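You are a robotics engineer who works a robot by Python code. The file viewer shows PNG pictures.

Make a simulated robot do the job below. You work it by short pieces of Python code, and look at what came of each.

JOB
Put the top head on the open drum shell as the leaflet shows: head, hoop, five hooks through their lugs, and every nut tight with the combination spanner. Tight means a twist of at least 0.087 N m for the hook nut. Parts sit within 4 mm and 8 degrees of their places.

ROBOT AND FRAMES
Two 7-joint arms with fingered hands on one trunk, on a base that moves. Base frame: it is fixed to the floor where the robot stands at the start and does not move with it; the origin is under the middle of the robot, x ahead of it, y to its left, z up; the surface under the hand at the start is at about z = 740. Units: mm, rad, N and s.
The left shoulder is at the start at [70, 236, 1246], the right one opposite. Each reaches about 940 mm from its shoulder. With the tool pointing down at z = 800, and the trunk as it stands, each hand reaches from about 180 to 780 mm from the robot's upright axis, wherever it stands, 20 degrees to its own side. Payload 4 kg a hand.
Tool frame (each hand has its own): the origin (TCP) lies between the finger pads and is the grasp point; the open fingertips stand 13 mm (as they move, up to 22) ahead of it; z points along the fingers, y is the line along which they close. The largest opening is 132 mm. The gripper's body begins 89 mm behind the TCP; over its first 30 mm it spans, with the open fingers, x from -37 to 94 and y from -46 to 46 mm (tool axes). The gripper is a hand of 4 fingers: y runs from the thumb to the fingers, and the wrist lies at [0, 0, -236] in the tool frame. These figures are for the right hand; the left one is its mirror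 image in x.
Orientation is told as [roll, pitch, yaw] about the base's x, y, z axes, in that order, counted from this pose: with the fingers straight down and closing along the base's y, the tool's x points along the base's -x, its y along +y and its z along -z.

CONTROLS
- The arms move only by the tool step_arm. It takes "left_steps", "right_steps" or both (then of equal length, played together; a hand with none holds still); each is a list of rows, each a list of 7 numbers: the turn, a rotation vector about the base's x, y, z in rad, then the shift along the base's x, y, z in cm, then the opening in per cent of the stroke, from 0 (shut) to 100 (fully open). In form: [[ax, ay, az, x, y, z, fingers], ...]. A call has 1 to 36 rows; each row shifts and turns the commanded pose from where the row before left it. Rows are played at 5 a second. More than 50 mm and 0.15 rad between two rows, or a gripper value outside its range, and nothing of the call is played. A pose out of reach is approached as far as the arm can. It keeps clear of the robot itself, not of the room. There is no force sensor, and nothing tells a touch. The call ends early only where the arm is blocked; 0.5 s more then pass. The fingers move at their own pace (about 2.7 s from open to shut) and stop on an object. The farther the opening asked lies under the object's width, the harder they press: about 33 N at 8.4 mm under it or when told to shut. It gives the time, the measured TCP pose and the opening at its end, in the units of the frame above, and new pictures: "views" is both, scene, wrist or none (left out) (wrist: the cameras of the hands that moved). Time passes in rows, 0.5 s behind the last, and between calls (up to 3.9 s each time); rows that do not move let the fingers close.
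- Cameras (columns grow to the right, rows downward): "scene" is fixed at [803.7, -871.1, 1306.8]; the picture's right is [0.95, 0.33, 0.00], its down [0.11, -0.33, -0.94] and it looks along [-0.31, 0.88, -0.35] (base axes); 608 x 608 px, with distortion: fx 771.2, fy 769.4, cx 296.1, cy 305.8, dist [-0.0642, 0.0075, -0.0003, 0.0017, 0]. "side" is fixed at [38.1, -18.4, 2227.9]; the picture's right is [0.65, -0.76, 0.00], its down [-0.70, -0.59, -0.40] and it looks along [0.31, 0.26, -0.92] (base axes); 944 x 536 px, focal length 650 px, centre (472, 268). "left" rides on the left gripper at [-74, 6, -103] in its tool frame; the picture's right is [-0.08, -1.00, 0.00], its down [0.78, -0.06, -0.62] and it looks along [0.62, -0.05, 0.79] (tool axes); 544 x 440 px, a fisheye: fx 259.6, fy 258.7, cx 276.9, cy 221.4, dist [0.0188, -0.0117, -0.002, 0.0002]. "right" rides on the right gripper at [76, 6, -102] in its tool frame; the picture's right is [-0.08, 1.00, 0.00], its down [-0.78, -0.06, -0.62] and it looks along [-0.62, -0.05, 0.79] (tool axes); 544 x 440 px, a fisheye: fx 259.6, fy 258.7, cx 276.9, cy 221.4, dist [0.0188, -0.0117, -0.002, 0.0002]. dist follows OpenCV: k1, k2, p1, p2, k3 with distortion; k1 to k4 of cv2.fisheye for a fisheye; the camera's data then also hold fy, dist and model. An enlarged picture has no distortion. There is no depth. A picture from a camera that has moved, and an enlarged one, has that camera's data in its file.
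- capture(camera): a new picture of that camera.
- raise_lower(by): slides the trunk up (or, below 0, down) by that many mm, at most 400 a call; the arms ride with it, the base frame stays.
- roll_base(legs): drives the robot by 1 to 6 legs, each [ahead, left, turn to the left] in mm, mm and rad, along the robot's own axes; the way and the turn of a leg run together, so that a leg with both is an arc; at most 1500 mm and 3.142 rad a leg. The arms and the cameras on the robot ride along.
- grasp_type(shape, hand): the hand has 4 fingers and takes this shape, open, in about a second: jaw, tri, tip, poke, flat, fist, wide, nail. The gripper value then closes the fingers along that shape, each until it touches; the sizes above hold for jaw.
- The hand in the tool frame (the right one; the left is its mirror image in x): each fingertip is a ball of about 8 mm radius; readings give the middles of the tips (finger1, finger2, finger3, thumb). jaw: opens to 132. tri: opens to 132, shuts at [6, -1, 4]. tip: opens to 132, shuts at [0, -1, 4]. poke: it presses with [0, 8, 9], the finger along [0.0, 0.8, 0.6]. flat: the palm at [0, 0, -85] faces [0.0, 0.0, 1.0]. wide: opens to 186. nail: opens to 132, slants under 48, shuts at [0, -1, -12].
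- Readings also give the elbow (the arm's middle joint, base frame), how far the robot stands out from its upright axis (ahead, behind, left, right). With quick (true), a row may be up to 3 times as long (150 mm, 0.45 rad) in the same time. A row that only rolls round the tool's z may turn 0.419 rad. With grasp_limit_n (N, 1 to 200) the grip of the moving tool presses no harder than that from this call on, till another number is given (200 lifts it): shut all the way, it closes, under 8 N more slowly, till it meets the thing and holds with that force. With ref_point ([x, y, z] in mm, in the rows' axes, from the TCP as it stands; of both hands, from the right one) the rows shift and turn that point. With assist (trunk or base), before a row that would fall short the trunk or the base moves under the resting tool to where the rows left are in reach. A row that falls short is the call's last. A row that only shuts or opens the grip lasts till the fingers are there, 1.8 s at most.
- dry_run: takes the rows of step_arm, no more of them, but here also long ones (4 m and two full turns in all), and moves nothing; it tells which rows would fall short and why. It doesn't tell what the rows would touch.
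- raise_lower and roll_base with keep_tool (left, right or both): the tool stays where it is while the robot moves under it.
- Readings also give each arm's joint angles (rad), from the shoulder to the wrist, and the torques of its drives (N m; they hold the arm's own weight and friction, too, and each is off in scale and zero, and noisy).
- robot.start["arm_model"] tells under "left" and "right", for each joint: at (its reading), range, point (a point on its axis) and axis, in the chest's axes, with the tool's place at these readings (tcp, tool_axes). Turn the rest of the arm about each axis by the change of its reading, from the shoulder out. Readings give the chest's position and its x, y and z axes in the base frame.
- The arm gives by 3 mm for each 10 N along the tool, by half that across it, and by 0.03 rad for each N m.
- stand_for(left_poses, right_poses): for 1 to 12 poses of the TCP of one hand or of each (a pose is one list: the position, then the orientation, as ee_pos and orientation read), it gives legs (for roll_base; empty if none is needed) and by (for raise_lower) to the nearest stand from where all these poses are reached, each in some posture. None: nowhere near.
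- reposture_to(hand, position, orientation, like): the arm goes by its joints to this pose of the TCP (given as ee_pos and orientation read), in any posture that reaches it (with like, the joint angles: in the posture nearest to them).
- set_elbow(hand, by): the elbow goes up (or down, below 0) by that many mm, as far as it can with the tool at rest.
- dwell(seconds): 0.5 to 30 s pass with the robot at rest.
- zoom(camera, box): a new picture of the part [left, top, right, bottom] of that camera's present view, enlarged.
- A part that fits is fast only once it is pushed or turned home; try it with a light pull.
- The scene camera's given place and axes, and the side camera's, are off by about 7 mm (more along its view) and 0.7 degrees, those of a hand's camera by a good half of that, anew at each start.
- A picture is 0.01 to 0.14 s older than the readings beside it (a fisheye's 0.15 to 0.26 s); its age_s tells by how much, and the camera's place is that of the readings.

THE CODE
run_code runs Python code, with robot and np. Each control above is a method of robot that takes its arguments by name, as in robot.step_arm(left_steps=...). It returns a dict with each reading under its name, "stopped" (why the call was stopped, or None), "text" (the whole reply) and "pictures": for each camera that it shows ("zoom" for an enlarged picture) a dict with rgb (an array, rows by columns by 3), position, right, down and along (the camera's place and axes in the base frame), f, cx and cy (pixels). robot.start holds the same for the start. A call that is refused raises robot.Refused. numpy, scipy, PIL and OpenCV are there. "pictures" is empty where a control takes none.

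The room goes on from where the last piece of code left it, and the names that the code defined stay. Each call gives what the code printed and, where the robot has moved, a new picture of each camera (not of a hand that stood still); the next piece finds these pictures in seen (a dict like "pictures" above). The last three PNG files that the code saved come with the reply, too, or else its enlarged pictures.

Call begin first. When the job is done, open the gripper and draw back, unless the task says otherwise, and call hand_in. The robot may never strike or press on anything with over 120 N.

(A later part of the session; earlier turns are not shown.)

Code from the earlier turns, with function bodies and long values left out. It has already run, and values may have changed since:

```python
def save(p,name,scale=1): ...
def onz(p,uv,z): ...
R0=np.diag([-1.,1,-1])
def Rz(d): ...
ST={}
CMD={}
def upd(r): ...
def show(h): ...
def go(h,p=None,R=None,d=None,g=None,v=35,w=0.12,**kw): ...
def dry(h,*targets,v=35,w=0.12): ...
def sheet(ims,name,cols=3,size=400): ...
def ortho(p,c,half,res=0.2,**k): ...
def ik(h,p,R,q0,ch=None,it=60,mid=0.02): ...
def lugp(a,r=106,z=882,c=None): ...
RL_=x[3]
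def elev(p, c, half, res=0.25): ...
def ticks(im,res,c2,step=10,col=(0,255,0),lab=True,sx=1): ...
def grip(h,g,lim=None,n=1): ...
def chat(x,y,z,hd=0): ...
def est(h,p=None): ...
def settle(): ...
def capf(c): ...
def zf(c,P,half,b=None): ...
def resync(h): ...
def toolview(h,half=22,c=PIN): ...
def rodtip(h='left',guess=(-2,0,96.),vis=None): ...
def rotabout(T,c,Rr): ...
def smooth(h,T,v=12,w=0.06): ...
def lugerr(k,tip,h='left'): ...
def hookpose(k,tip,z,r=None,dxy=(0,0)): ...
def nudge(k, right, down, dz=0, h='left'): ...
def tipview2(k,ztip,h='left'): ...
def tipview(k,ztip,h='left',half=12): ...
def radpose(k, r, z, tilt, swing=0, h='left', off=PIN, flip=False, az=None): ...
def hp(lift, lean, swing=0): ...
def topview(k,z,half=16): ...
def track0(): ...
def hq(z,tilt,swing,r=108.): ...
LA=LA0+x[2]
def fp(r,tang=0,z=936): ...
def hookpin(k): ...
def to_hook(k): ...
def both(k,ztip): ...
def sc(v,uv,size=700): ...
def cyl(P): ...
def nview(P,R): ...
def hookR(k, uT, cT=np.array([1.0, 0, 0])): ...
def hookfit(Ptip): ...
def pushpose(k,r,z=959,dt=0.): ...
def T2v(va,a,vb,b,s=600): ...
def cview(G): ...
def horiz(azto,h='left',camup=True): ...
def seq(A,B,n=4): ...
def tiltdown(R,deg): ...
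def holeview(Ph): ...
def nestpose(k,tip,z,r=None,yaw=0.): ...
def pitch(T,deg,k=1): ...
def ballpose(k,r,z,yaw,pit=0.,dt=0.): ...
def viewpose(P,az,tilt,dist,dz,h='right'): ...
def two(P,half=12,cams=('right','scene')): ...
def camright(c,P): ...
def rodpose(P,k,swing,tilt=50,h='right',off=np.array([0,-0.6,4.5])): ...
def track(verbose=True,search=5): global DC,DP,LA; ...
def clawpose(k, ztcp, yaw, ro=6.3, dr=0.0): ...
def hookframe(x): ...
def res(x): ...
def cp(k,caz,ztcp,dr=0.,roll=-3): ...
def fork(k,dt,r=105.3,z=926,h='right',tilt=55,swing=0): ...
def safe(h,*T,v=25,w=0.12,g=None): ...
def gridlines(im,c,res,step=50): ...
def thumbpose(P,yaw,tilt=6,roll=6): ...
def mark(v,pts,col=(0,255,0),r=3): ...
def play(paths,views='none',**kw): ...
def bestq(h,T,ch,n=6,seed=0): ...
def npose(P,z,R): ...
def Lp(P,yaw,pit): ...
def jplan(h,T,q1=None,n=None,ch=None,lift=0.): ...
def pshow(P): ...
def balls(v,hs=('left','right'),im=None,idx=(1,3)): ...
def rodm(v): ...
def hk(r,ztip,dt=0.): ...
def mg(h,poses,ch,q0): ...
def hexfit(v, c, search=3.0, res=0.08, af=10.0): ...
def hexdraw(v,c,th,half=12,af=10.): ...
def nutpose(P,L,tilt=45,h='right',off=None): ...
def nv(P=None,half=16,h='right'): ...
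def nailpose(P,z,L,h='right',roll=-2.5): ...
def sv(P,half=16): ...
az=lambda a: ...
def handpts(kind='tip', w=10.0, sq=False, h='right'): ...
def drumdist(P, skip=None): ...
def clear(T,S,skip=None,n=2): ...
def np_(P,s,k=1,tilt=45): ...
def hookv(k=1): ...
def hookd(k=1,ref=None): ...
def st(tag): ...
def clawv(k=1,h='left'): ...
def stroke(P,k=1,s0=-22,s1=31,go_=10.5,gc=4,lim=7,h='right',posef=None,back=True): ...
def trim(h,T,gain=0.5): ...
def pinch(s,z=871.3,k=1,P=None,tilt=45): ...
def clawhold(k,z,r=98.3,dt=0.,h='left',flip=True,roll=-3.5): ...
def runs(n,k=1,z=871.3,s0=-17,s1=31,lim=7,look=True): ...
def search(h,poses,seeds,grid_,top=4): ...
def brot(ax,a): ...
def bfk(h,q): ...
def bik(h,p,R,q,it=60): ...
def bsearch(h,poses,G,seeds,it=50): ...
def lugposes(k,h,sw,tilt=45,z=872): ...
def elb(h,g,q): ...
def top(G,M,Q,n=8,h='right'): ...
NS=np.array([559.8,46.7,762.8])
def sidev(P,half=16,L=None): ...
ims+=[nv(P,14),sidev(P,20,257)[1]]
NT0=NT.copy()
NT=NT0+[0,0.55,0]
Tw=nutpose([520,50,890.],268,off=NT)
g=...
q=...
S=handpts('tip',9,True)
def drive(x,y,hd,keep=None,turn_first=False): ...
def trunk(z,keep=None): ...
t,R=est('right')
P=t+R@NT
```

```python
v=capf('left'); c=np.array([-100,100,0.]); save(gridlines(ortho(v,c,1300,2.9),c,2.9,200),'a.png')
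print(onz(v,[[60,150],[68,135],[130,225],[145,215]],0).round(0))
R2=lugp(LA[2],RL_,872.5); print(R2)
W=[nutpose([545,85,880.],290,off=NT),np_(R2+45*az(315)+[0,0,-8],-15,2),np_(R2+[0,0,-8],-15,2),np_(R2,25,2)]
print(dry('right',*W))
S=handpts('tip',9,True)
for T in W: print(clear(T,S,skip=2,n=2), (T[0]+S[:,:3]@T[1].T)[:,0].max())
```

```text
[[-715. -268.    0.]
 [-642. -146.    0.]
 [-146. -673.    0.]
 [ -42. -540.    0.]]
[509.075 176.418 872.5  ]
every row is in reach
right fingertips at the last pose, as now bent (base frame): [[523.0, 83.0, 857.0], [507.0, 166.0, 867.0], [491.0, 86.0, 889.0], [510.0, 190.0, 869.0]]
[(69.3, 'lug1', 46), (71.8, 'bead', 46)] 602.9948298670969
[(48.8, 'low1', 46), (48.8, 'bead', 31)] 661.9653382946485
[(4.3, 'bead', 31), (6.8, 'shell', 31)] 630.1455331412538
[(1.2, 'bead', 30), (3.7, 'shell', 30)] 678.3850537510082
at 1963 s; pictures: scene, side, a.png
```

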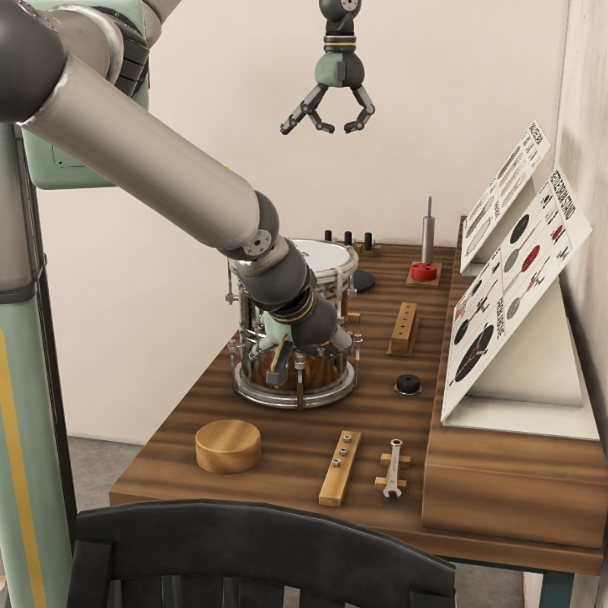

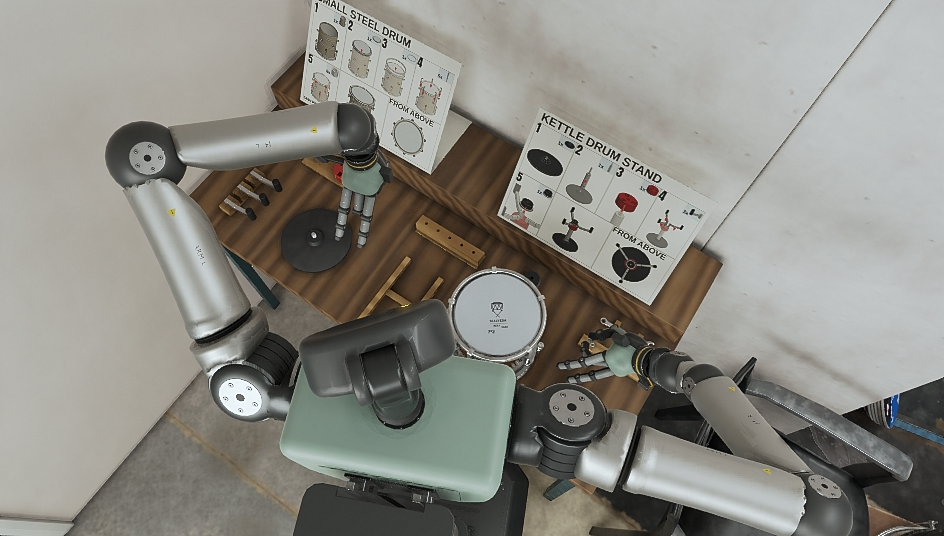

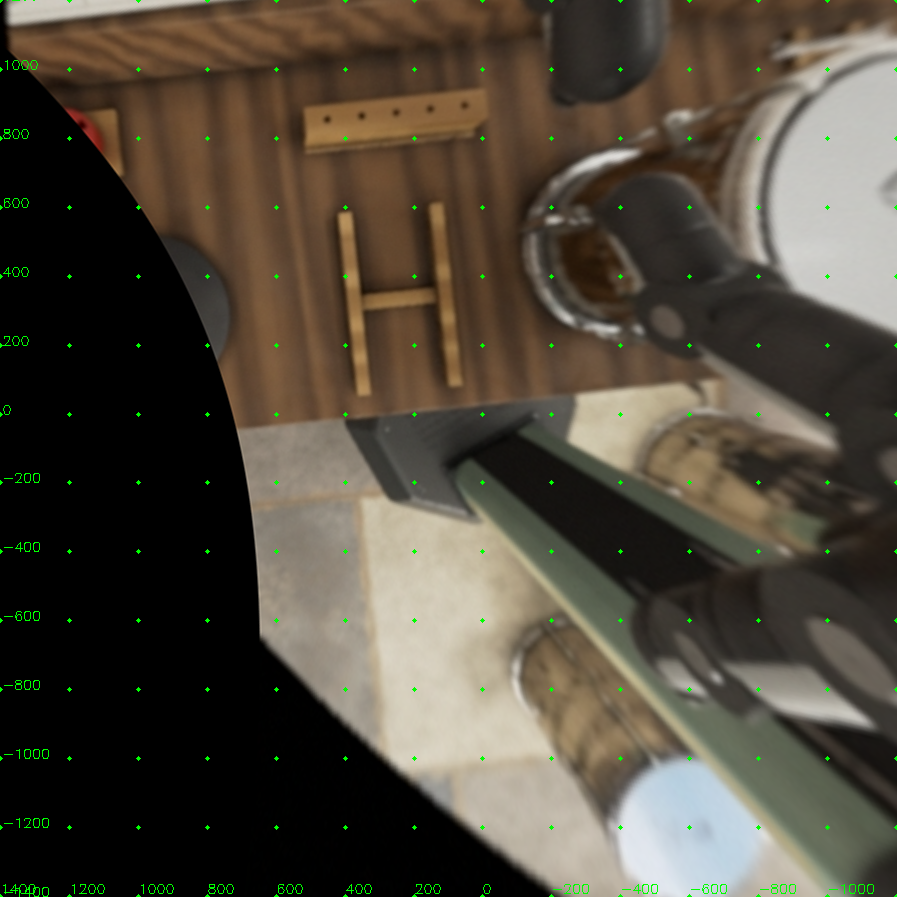

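```python
safe('right',W[0],W[1],v=12,w=0.06); show('right')
T=np_(R2+20*az(315)+[0,0,-8],-15,2); safe('right',T,v=6); settle()
va=zf('right',R2+[0,0,3],22); ta=est('right')
ims=[ticks(elev(va,R2+[0,0,3],18,0.06),0.06,875.5,2)]
vs=zf('scene',R2,25); ims.append(ticks(elev(vs,R2+[0,0,3],18,0.06),0.06,875.5,2))
sheet(ims,'a.png',cols=2,size=600)
```

```text
right pos [543.1 145.1 863.3] ori [ -0.344 -44.92  135.505] w 8.1 err [0.161 2.65  1.081] [ 0.117 -0.228 -0.239] q [ 1.239  1.199 -1.677  1.768 -0.953  0.555 -1.257]
at 1969 s; pictures: scene, right, side, a.png
```

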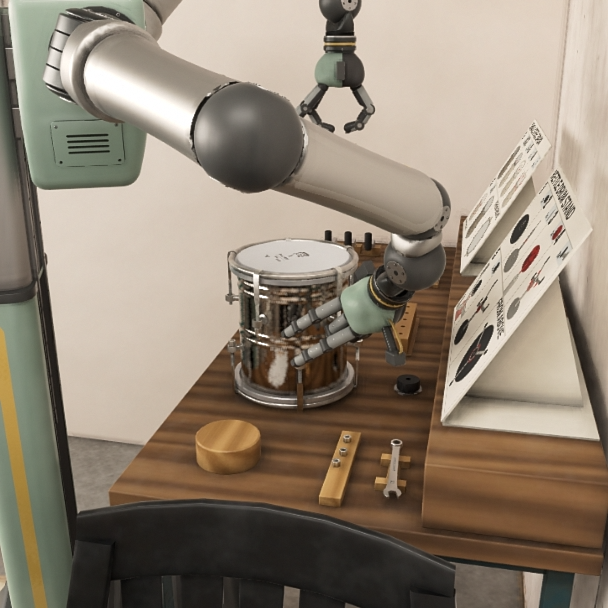

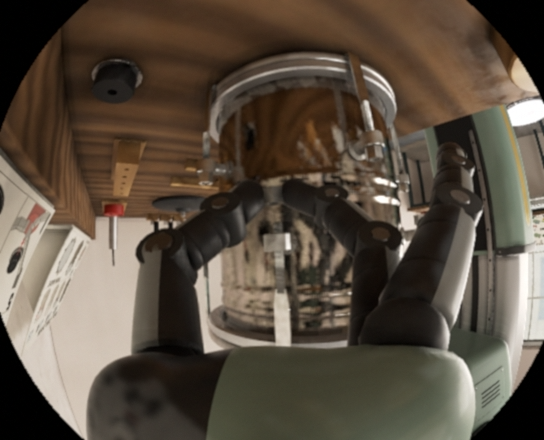

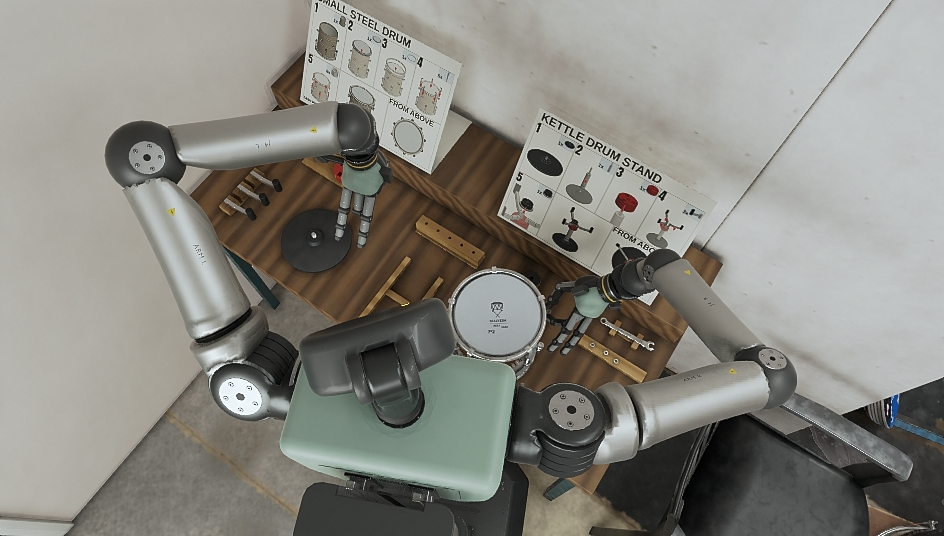

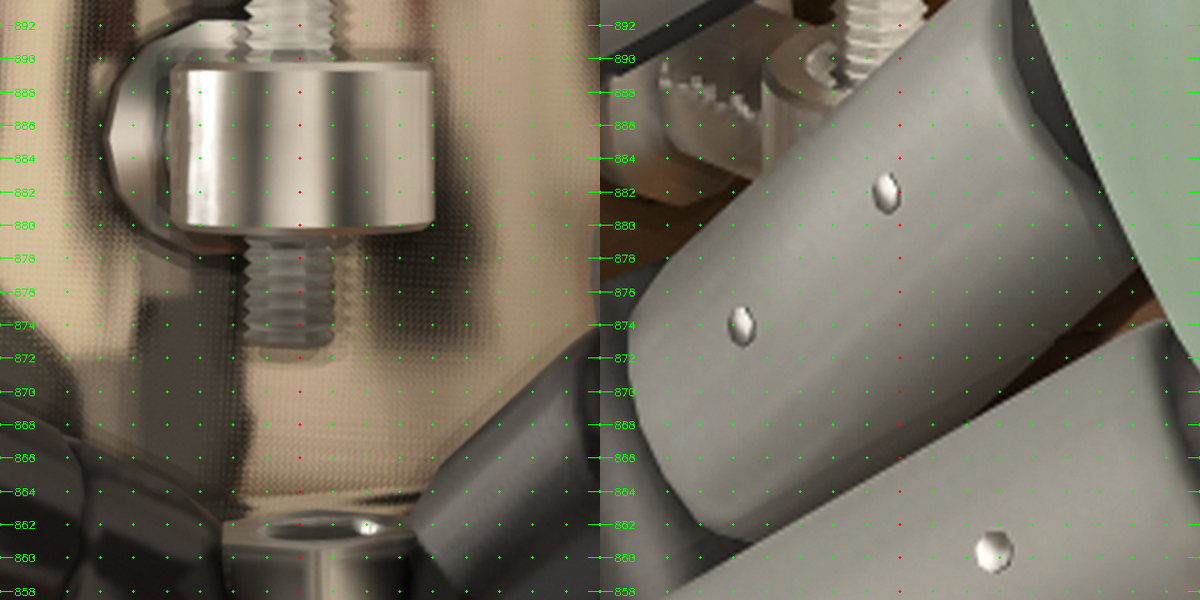

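```python
Pc=R2+np.array([0,0,-4.5])-1.8*az(45)
def look(P,half=12,h='right'):
    v=zf(h,P,half+4); im=ticks(elev(v,P,half,half/300),half/300,P[2],1 if half<=10 else 2); return im
def where(h='right',off=None):
    t,R=est(h); return t+R@(NT if off is None else off)
ims=[]
go('right',*np_(Pc,-15,2),v=3); print(where().round(1)); ims.append(look(R2,10))
for s in (-3,9,20): go('right',*np_(Pc,s,2),v=3,w=0.06)
print(where().round(1)); ims.append(look(R2,10))
for s in (9,-3,-15): go('right',*np_(Pc,s,2),v=3,w=0.06)
print(where().round(1)); ims.append(look(R2,10))
sheet(ims,'a.png',cols=3,size=500); print(Pc)
```

```text
[508.4 175.9 869.1]
[507.5 175.1 868.4]
[509.1 174.7 869.6]
[507.802 175.146 868.   ]
at 1979 s; pictures: scene, right, side, a.png
```

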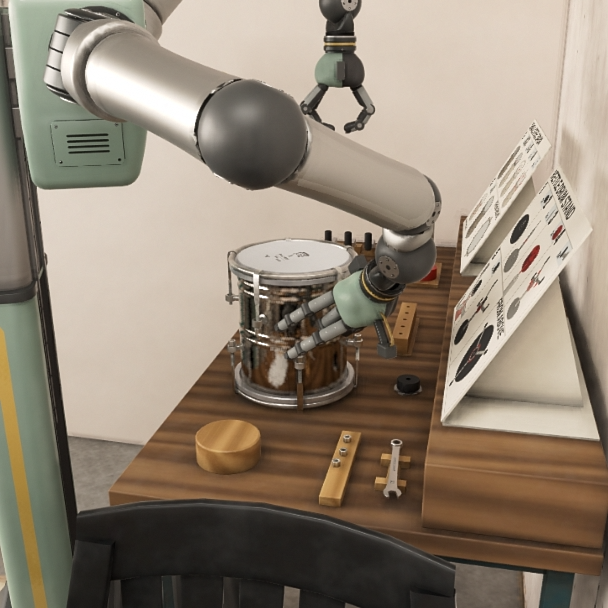

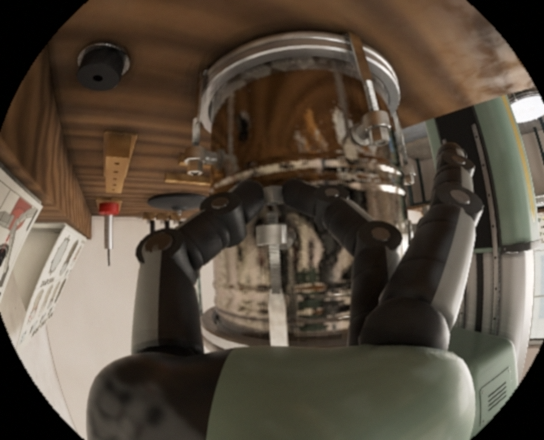

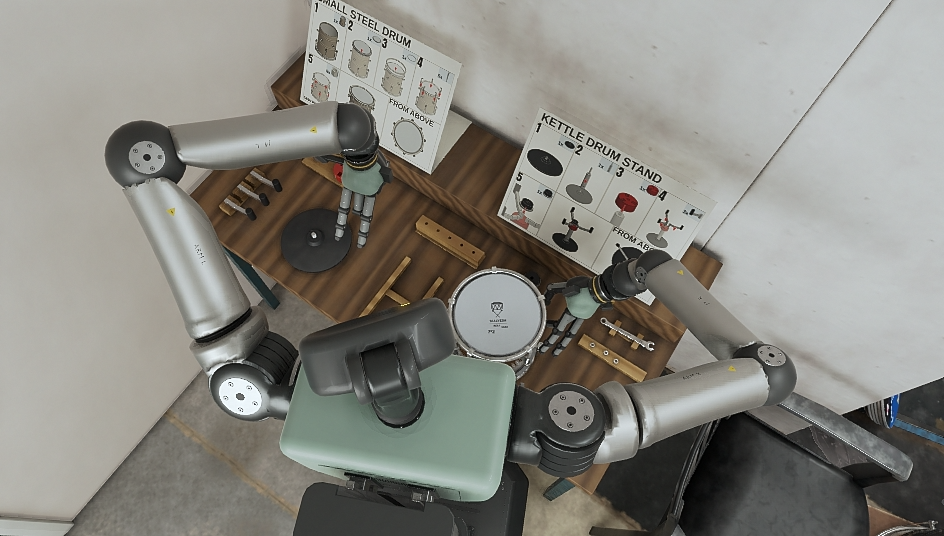

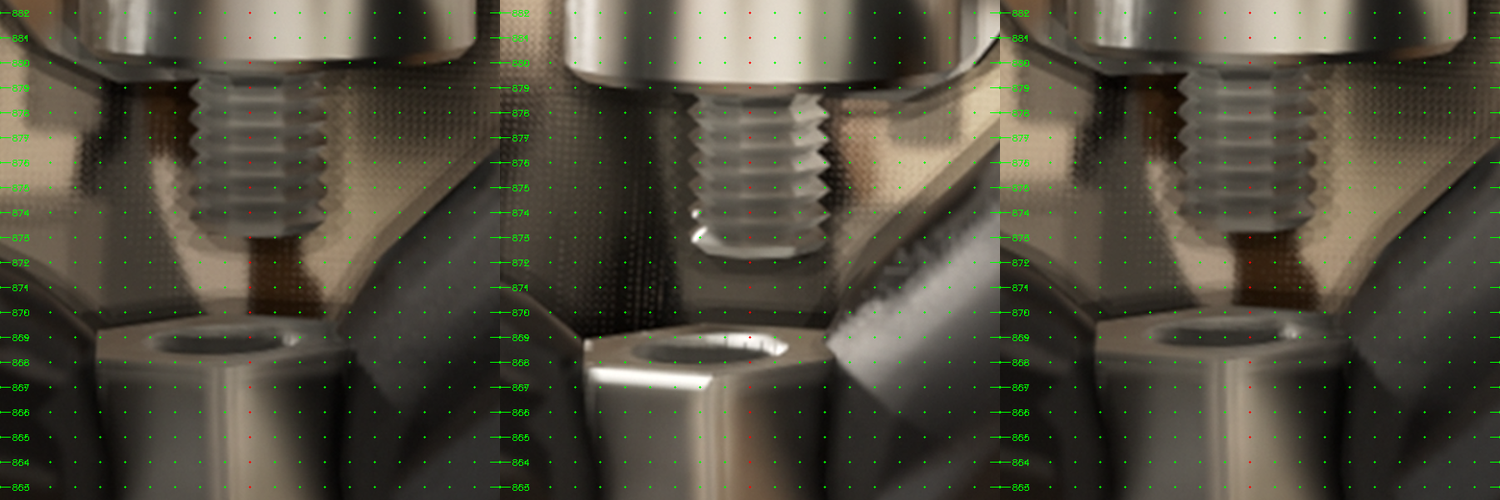

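```python
Pc=Pc+[-0.3,1.9,0.5]
ims=[]
for s in (-3,9,20): go('right',*np_(Pc,s,2),v=3,w=0.06)
print(where().round(1)); ims.append(look(R2,10))
for s in (9,-3,-16): go('right',*np_(Pc,s,2),v=3,w=0.06)
print(where().round(1)); ims.append(look(R2,10))
sheet(ims,'a.png',cols=2,size=500); print(Pc)
```

```text
[507.4 177.1 869.5]
[507.9 177.7 870.3]
[507.502 177.046 868.5  ]
at 1988 s; pictures: scene, side, a.png
```

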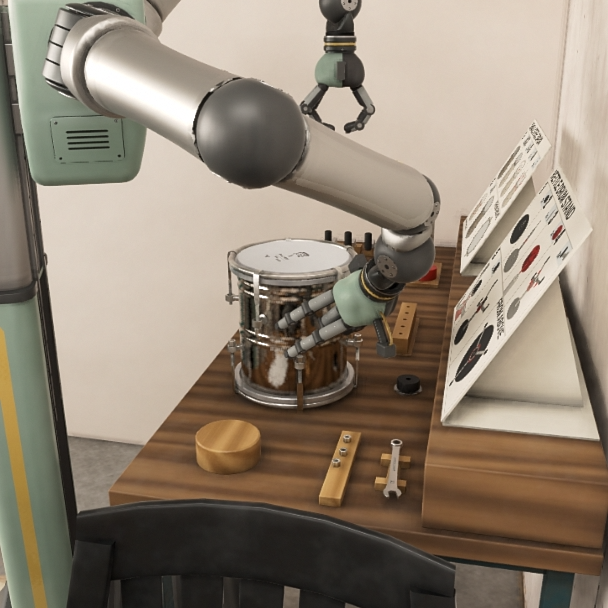

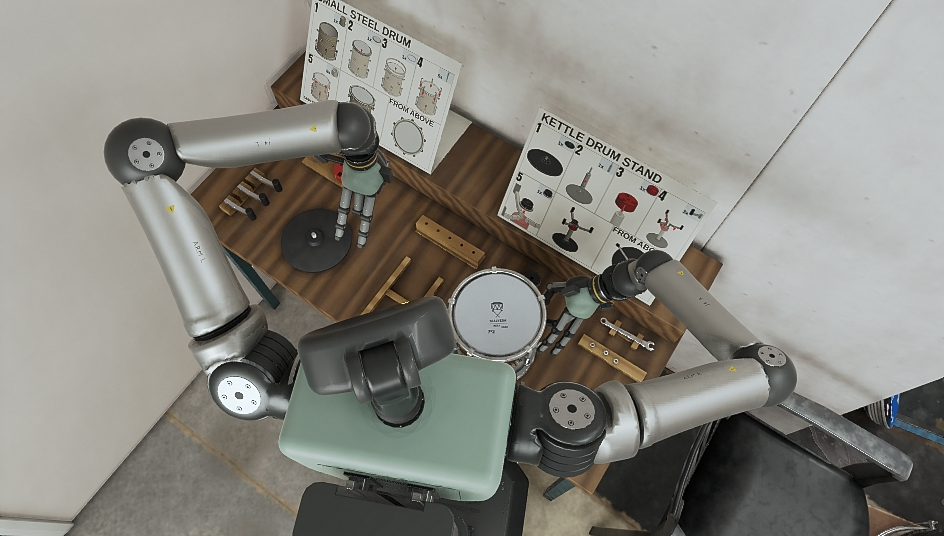

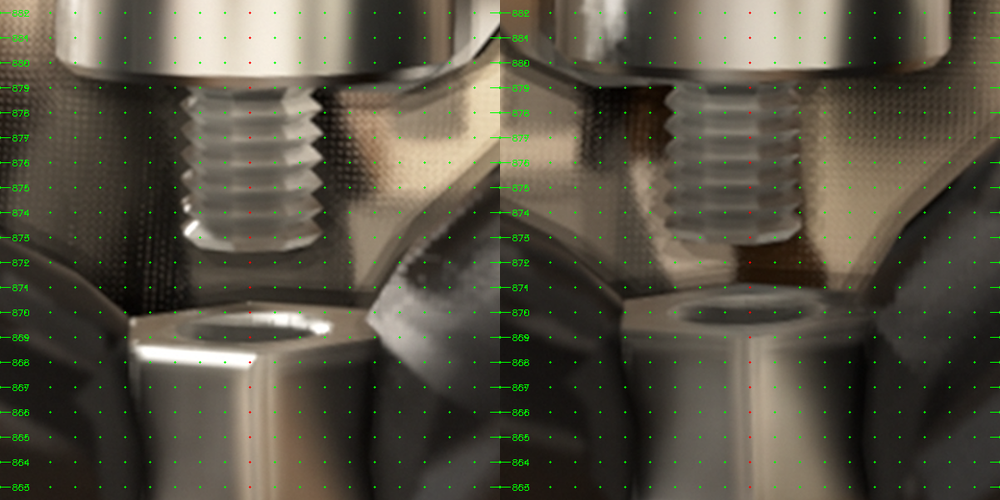

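```python
Pc=Pc-0.4*az(42.5); ims=[]
for dz in (1.8,1.5,1.3):
    Pc=Pc+[0,0,dz]; go('right',*np_(Pc,-16,2),v=0.6); print(where().round(1),ST['right_fingertips'][1],ST['right_fingertips'][3]); ims.append(look(R2+[0,0,2],10))
sheet(ims,'a.png',cols=3,size=500); print(Pc)
```

```text
[508.  176.9 870.9] [0.3, 10.8, 4.9] [0.4, -12.6, 2.6]
[508.1 177.  870.9] [0.3, 10.8, 4.9] [0.4, -12.6, 2.6]
[506.9 178.1 873. ] [0.3, 10.8, 4.9] [0.4, -12.6, 2.6]
[507.208 176.775 873.1  ]
at 1992 s; pictures: scene, right, side, a.png
```

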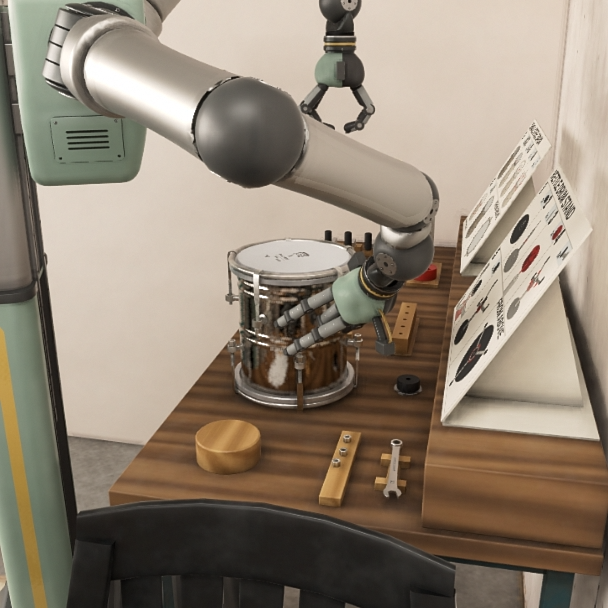

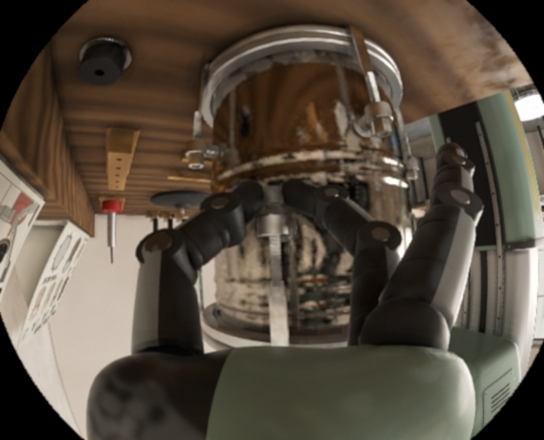

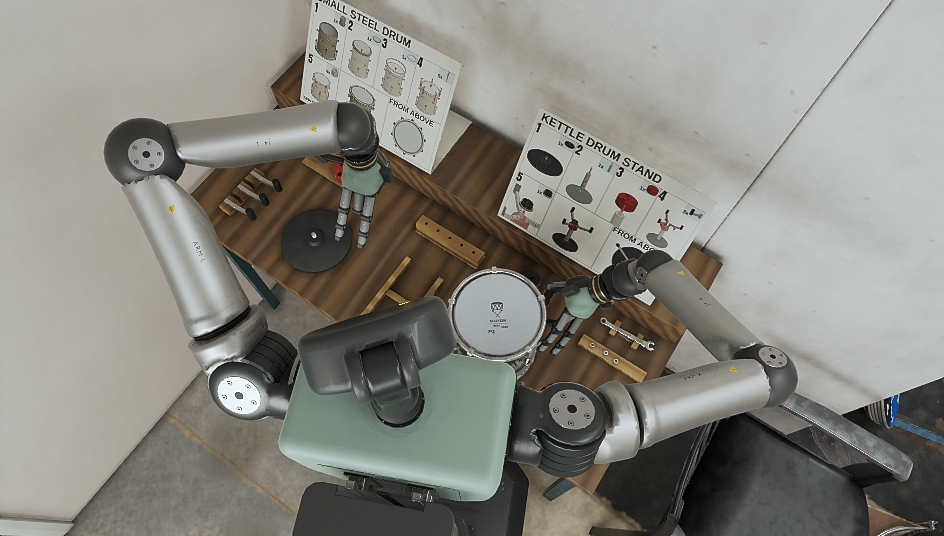

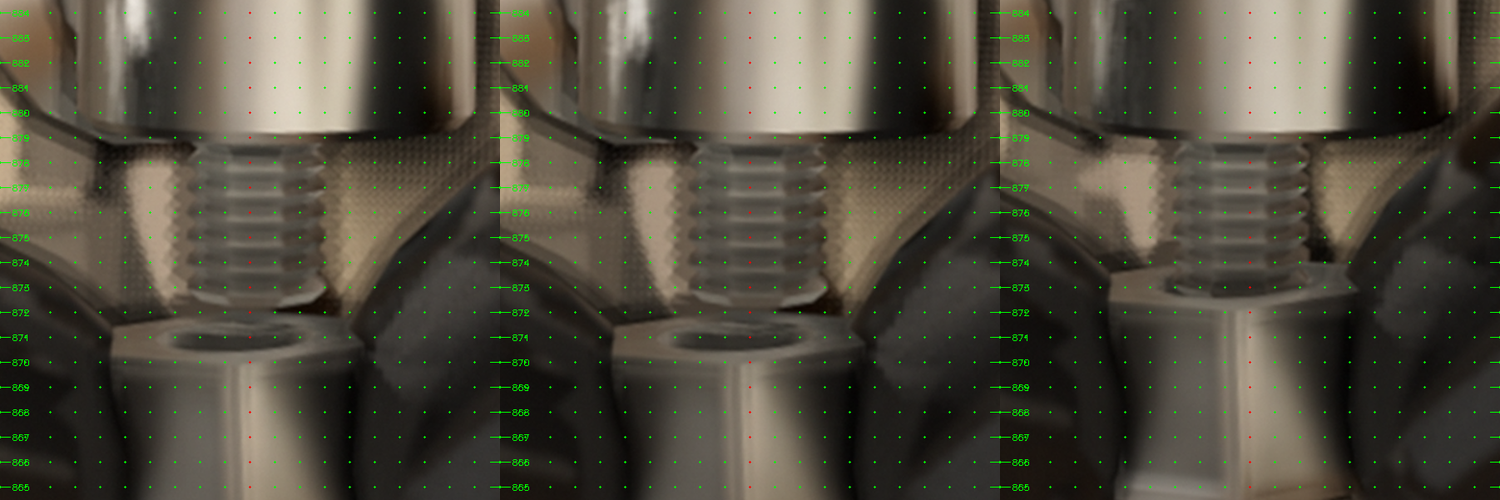

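```python
ims=[]; Pc=Pc+0.2*az(42.5)
for dz in (1.5,1.3,0.8):
    Pc=Pc+[0,0,dz]; go('right',*np_(Pc,-16,2),v=0.5); print(where().round(1),ST['right_fingertips'][1],ST['right_fingertips'][3]); ims.append(look(R2+[0,0,2],10))
sheet(ims,'a.png',cols=3,size=500); print(Pc)
```

```text
[506.8 177.6 875.7] [0.3, 10.8, 4.9] [0.4, -12.6, 2.6]
[506.4 176.7 876.3] [0.3, 10.8, 4.9] [0.4, -12.6, 2.6]
[507.3 176.5 877.4] [0.3, 10.8, 4.9] [0.4, -12.6, 2.6]
[507.355 176.91  876.7  ]
at 1996 s; pictures: scene, right, side, a.png
```

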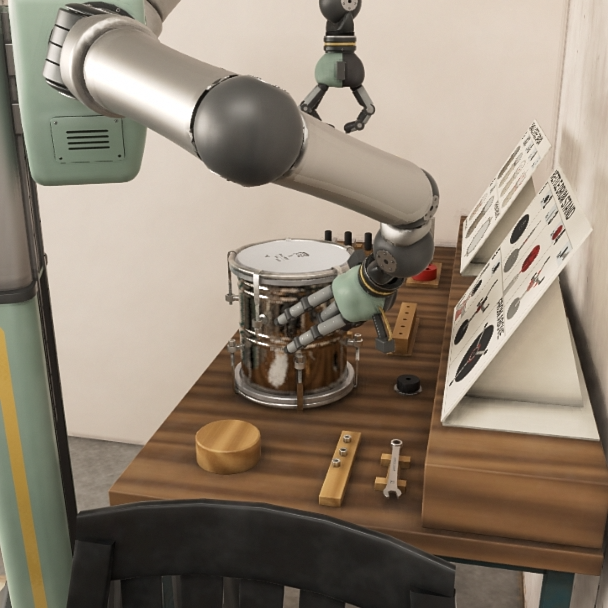

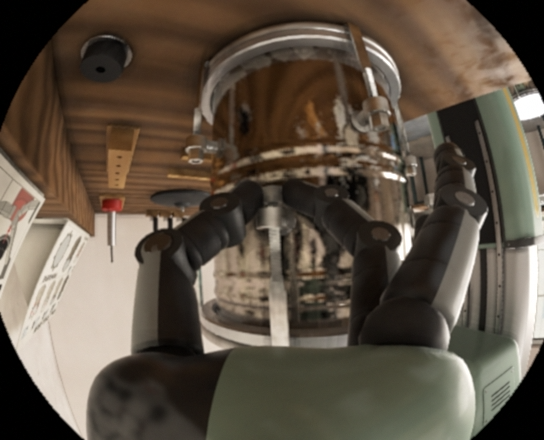

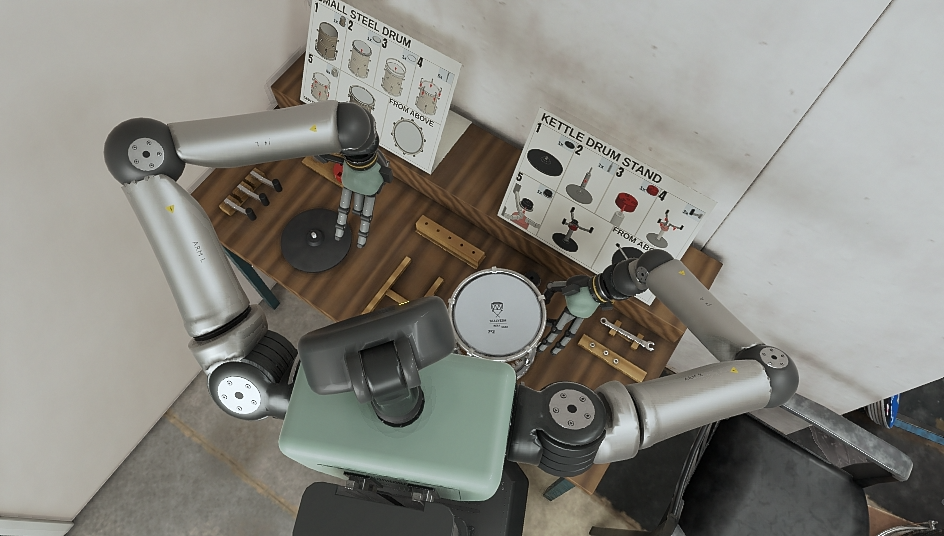

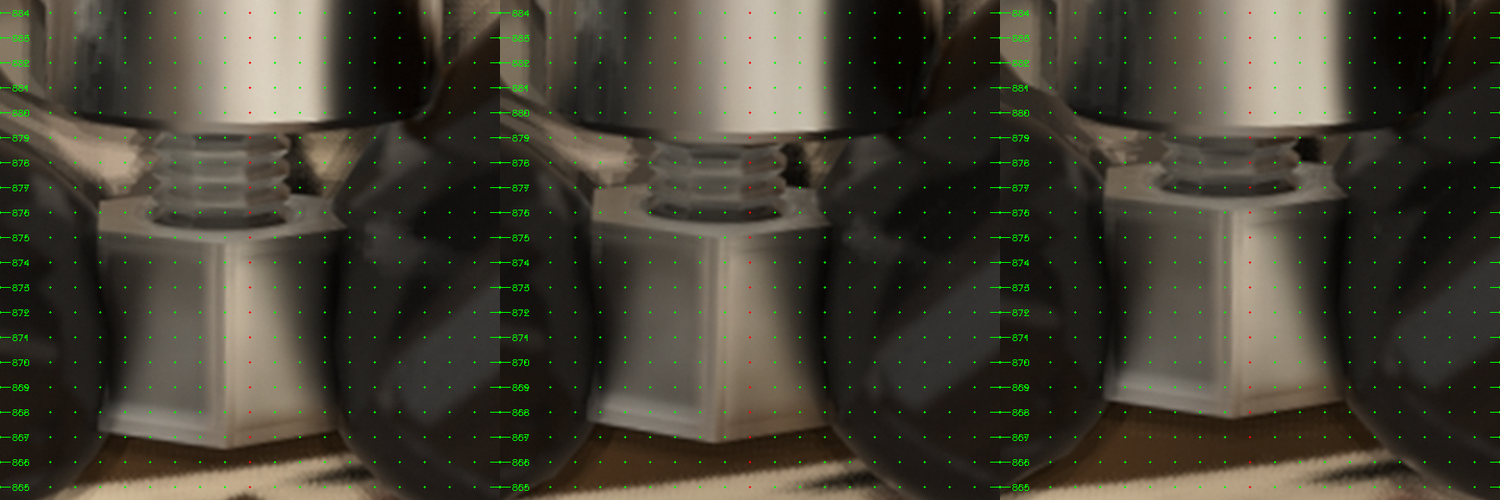

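```python
ims=[]; Pc=Pc+[0,0,-0.3]
for s in (-4,9,22):
    go('right',*np_(Pc,s,2),v=3,w=0.04); print(where().round(1),ST['right_fingertips'][1],ST['right_fingertips'][3]); ims.append(look(R2+[0,0,2],10))
for dz in (-1.5,-3.0):
    go('right',*np_(Pc+[0,0,dz],22,2),v=0.5); print(where().round(1),ST['right_fingertips'][1],ST['right_fingertips'][3]); ims.append(look(R2+[0,0,2],10))
ims.append(zf('side',lugp(LA[2],100,966),20))
sheet(ims,'a.png',cols=3,size=500); print(Pc)
```

```text
[507.3 179.1 878.1] [0.3, 10.8, 4.9] [-0.4, -12.4, 2.8]
[507.1 178.2 878.3] [0.3, 10.8, 4.9] [-0.4, -12.4, 2.8]
[508.4 178.7 878.3] [0.3, 10.8, 4.9] [-0.1, -11.9, 3.3]
[506.7 178.4 876.9] [0.3, 10.8, 4.9] [-0.1, -11.9, 3.3]
[507.9 177.7 875.2] [0.4, 9.4, 4.3] [-0.3, -11.1, 3.4]
[507.355 176.91  876.4  ]
at 2005 s; pictures: scene, right, side, a.png
```

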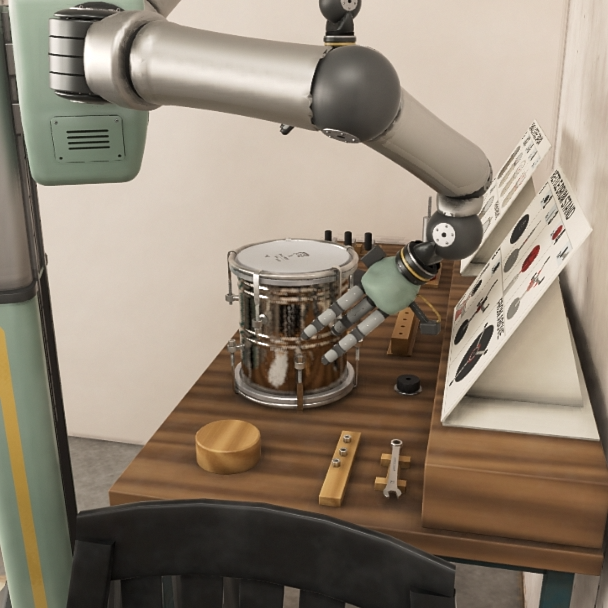

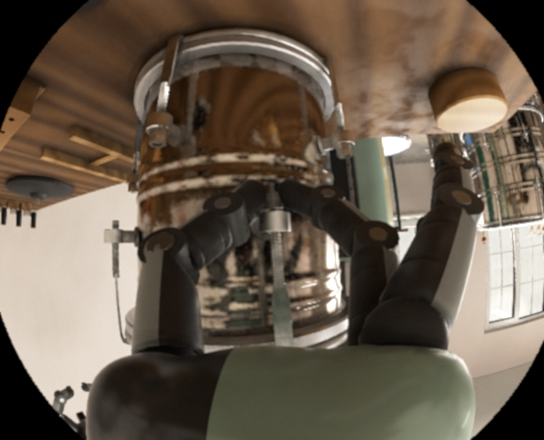

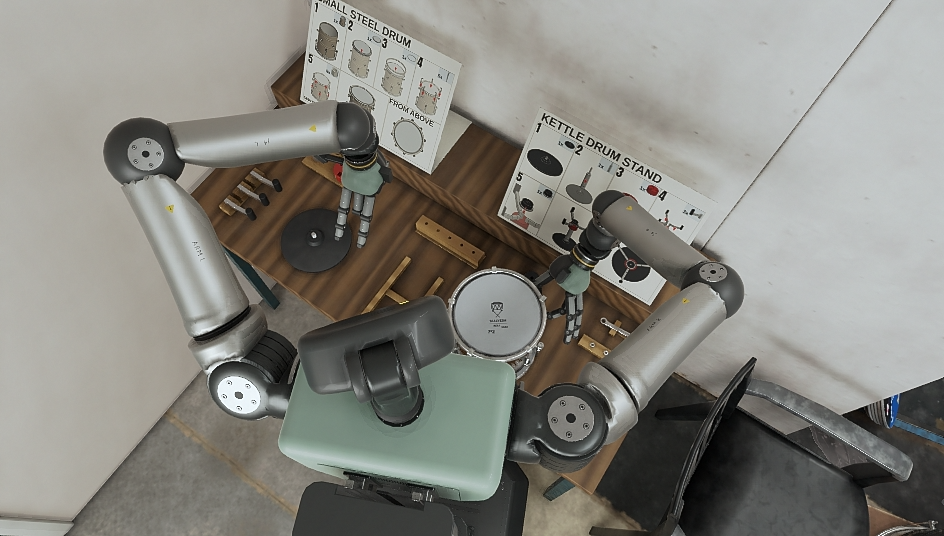

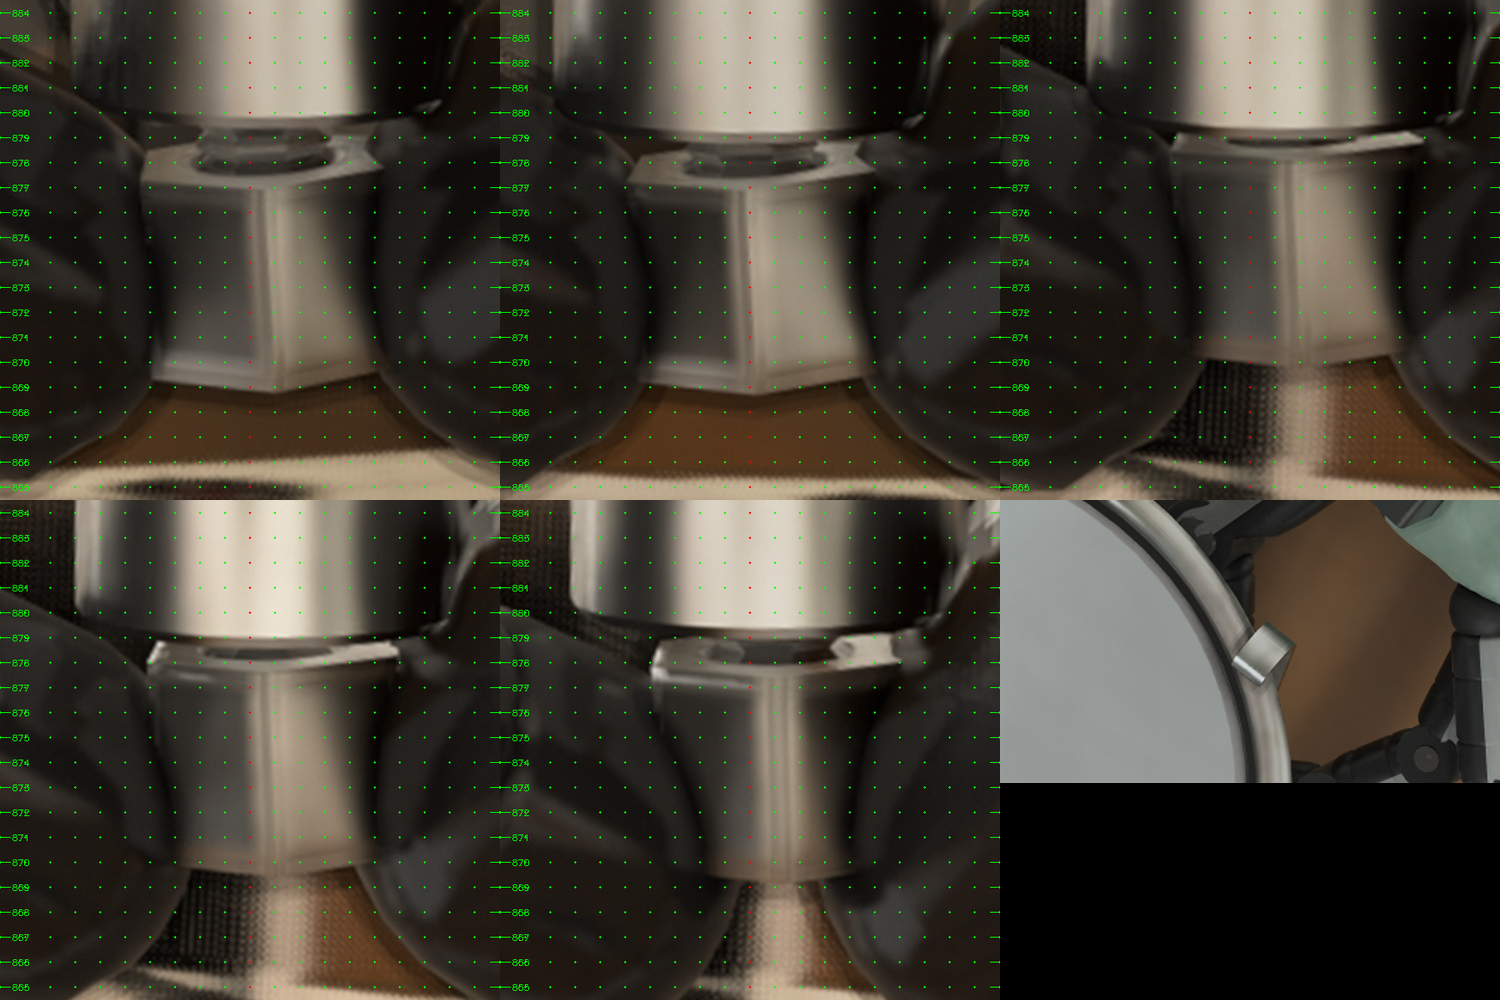

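```python
go('right',*np_(Pc+[0,0,-2.0],16,2),v=1,w=0.04)
grip('right',12.5,n=3); settle(); print(ST['right_fingertips'][1],ST['right_fingertips'][3])
ims=[look(R2+[0,0,2],10)]
go('right',*np_(Pc+[0,0,-2]+25*az(340),10,2),v=5)
ims+=[look(R2+[0,0,2],10),topview(2,966.7),zf('right',lugp(LA[2],104,950),25)]
sheet(ims,'a.png',cols=2,size=500)
```

```text
[0.1, 15.7, 5.2] [0.6, -18.2, 3.5]
at 2011 s; pictures: scene, right, side, a.png
```

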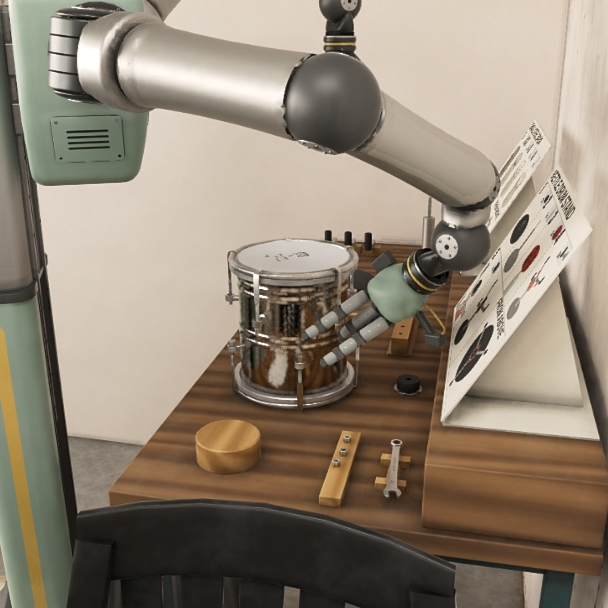

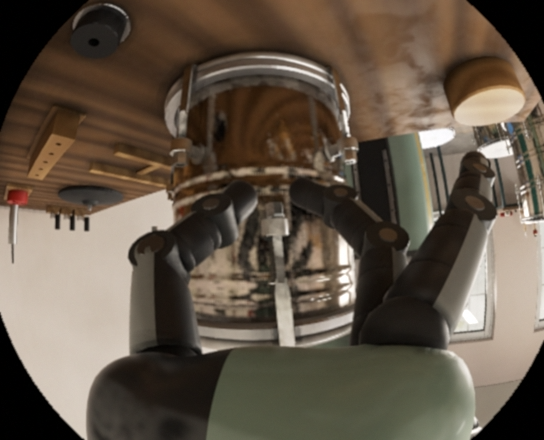

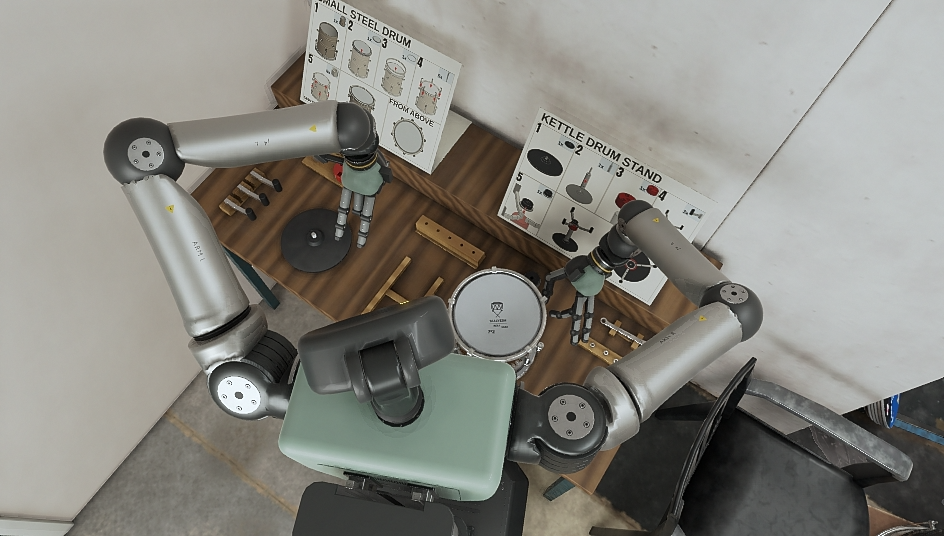

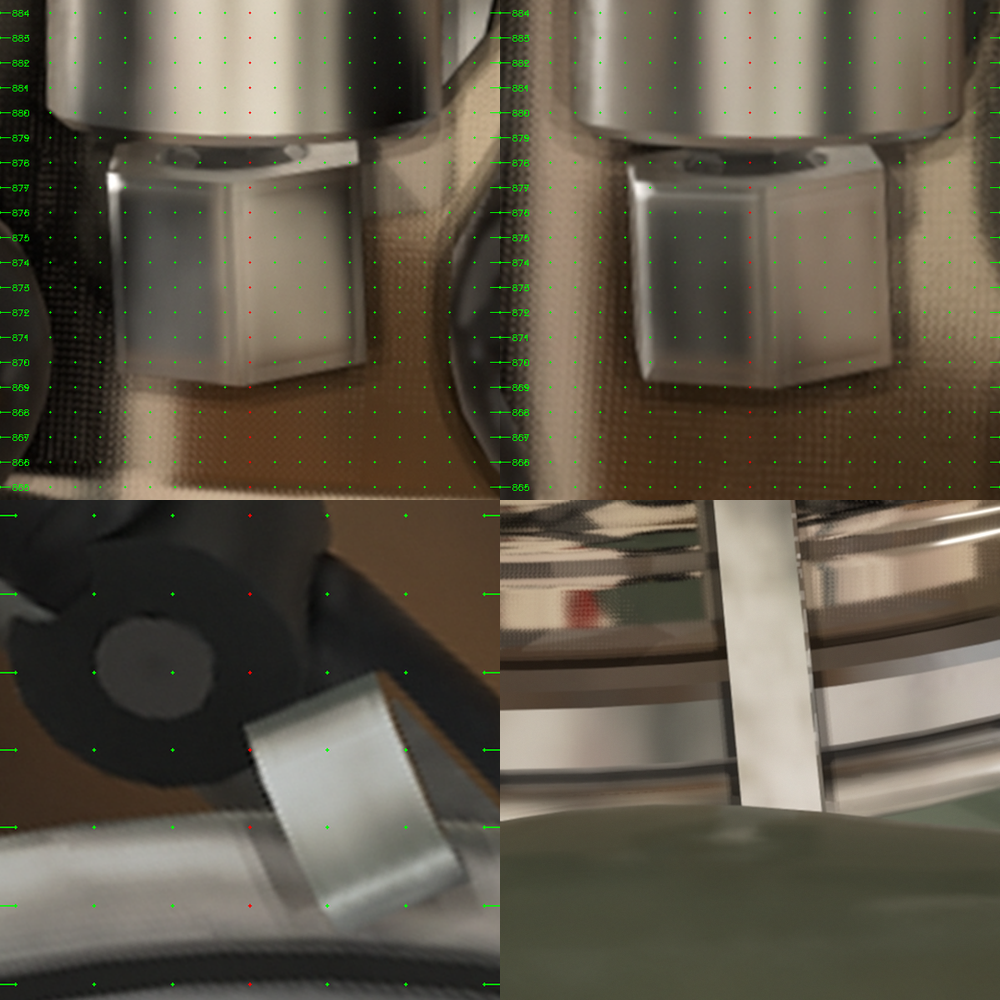

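```python
safe('right',np_(R2+45*az(325)+[0,0,0],-12,2),nutpose([560,50,900.],285,off=NT),v=15,w=0.08)
track()
T=clawhold(2,1030,dt=-4); print(dry('left',T,clawhold(2,962,dt=-4)))
safe('left',(CMD['left'][0]+[20,-150,-20],Rz(125)@R0),T,v=25); show('left')
grip('left',20,lim=7,n=2)
safe('left',clawhold(2,985,dt=-4),v=10)
sheet([clawv(2),topview(2,966.7),capf('left'),hookv(2)],'a.png',cols=2,size=500)
```

```text
track failed [0.23, 0.18, 0.93]
every row is in reach
left fingertips at the last pose, as now bent (base frame): [[428.0, 100.0, 979.0], [491.0, 164.0, 973.0], [469.0, 79.0, 977.0], [508.0, 194.0, 972.0]]
left pos [ 499.8  177.2 1029.1] ori [  3.495  -0.286 150.516] w 15.9 err [ 0.687  1.328 -0.9  ] [0.145 0.247 0.015] q [ 2.059 -0.307 -1.855  1.503 -1.112  0.532  0.831]
at 2022 s; pictures: scene, right, left, side, a.png
```

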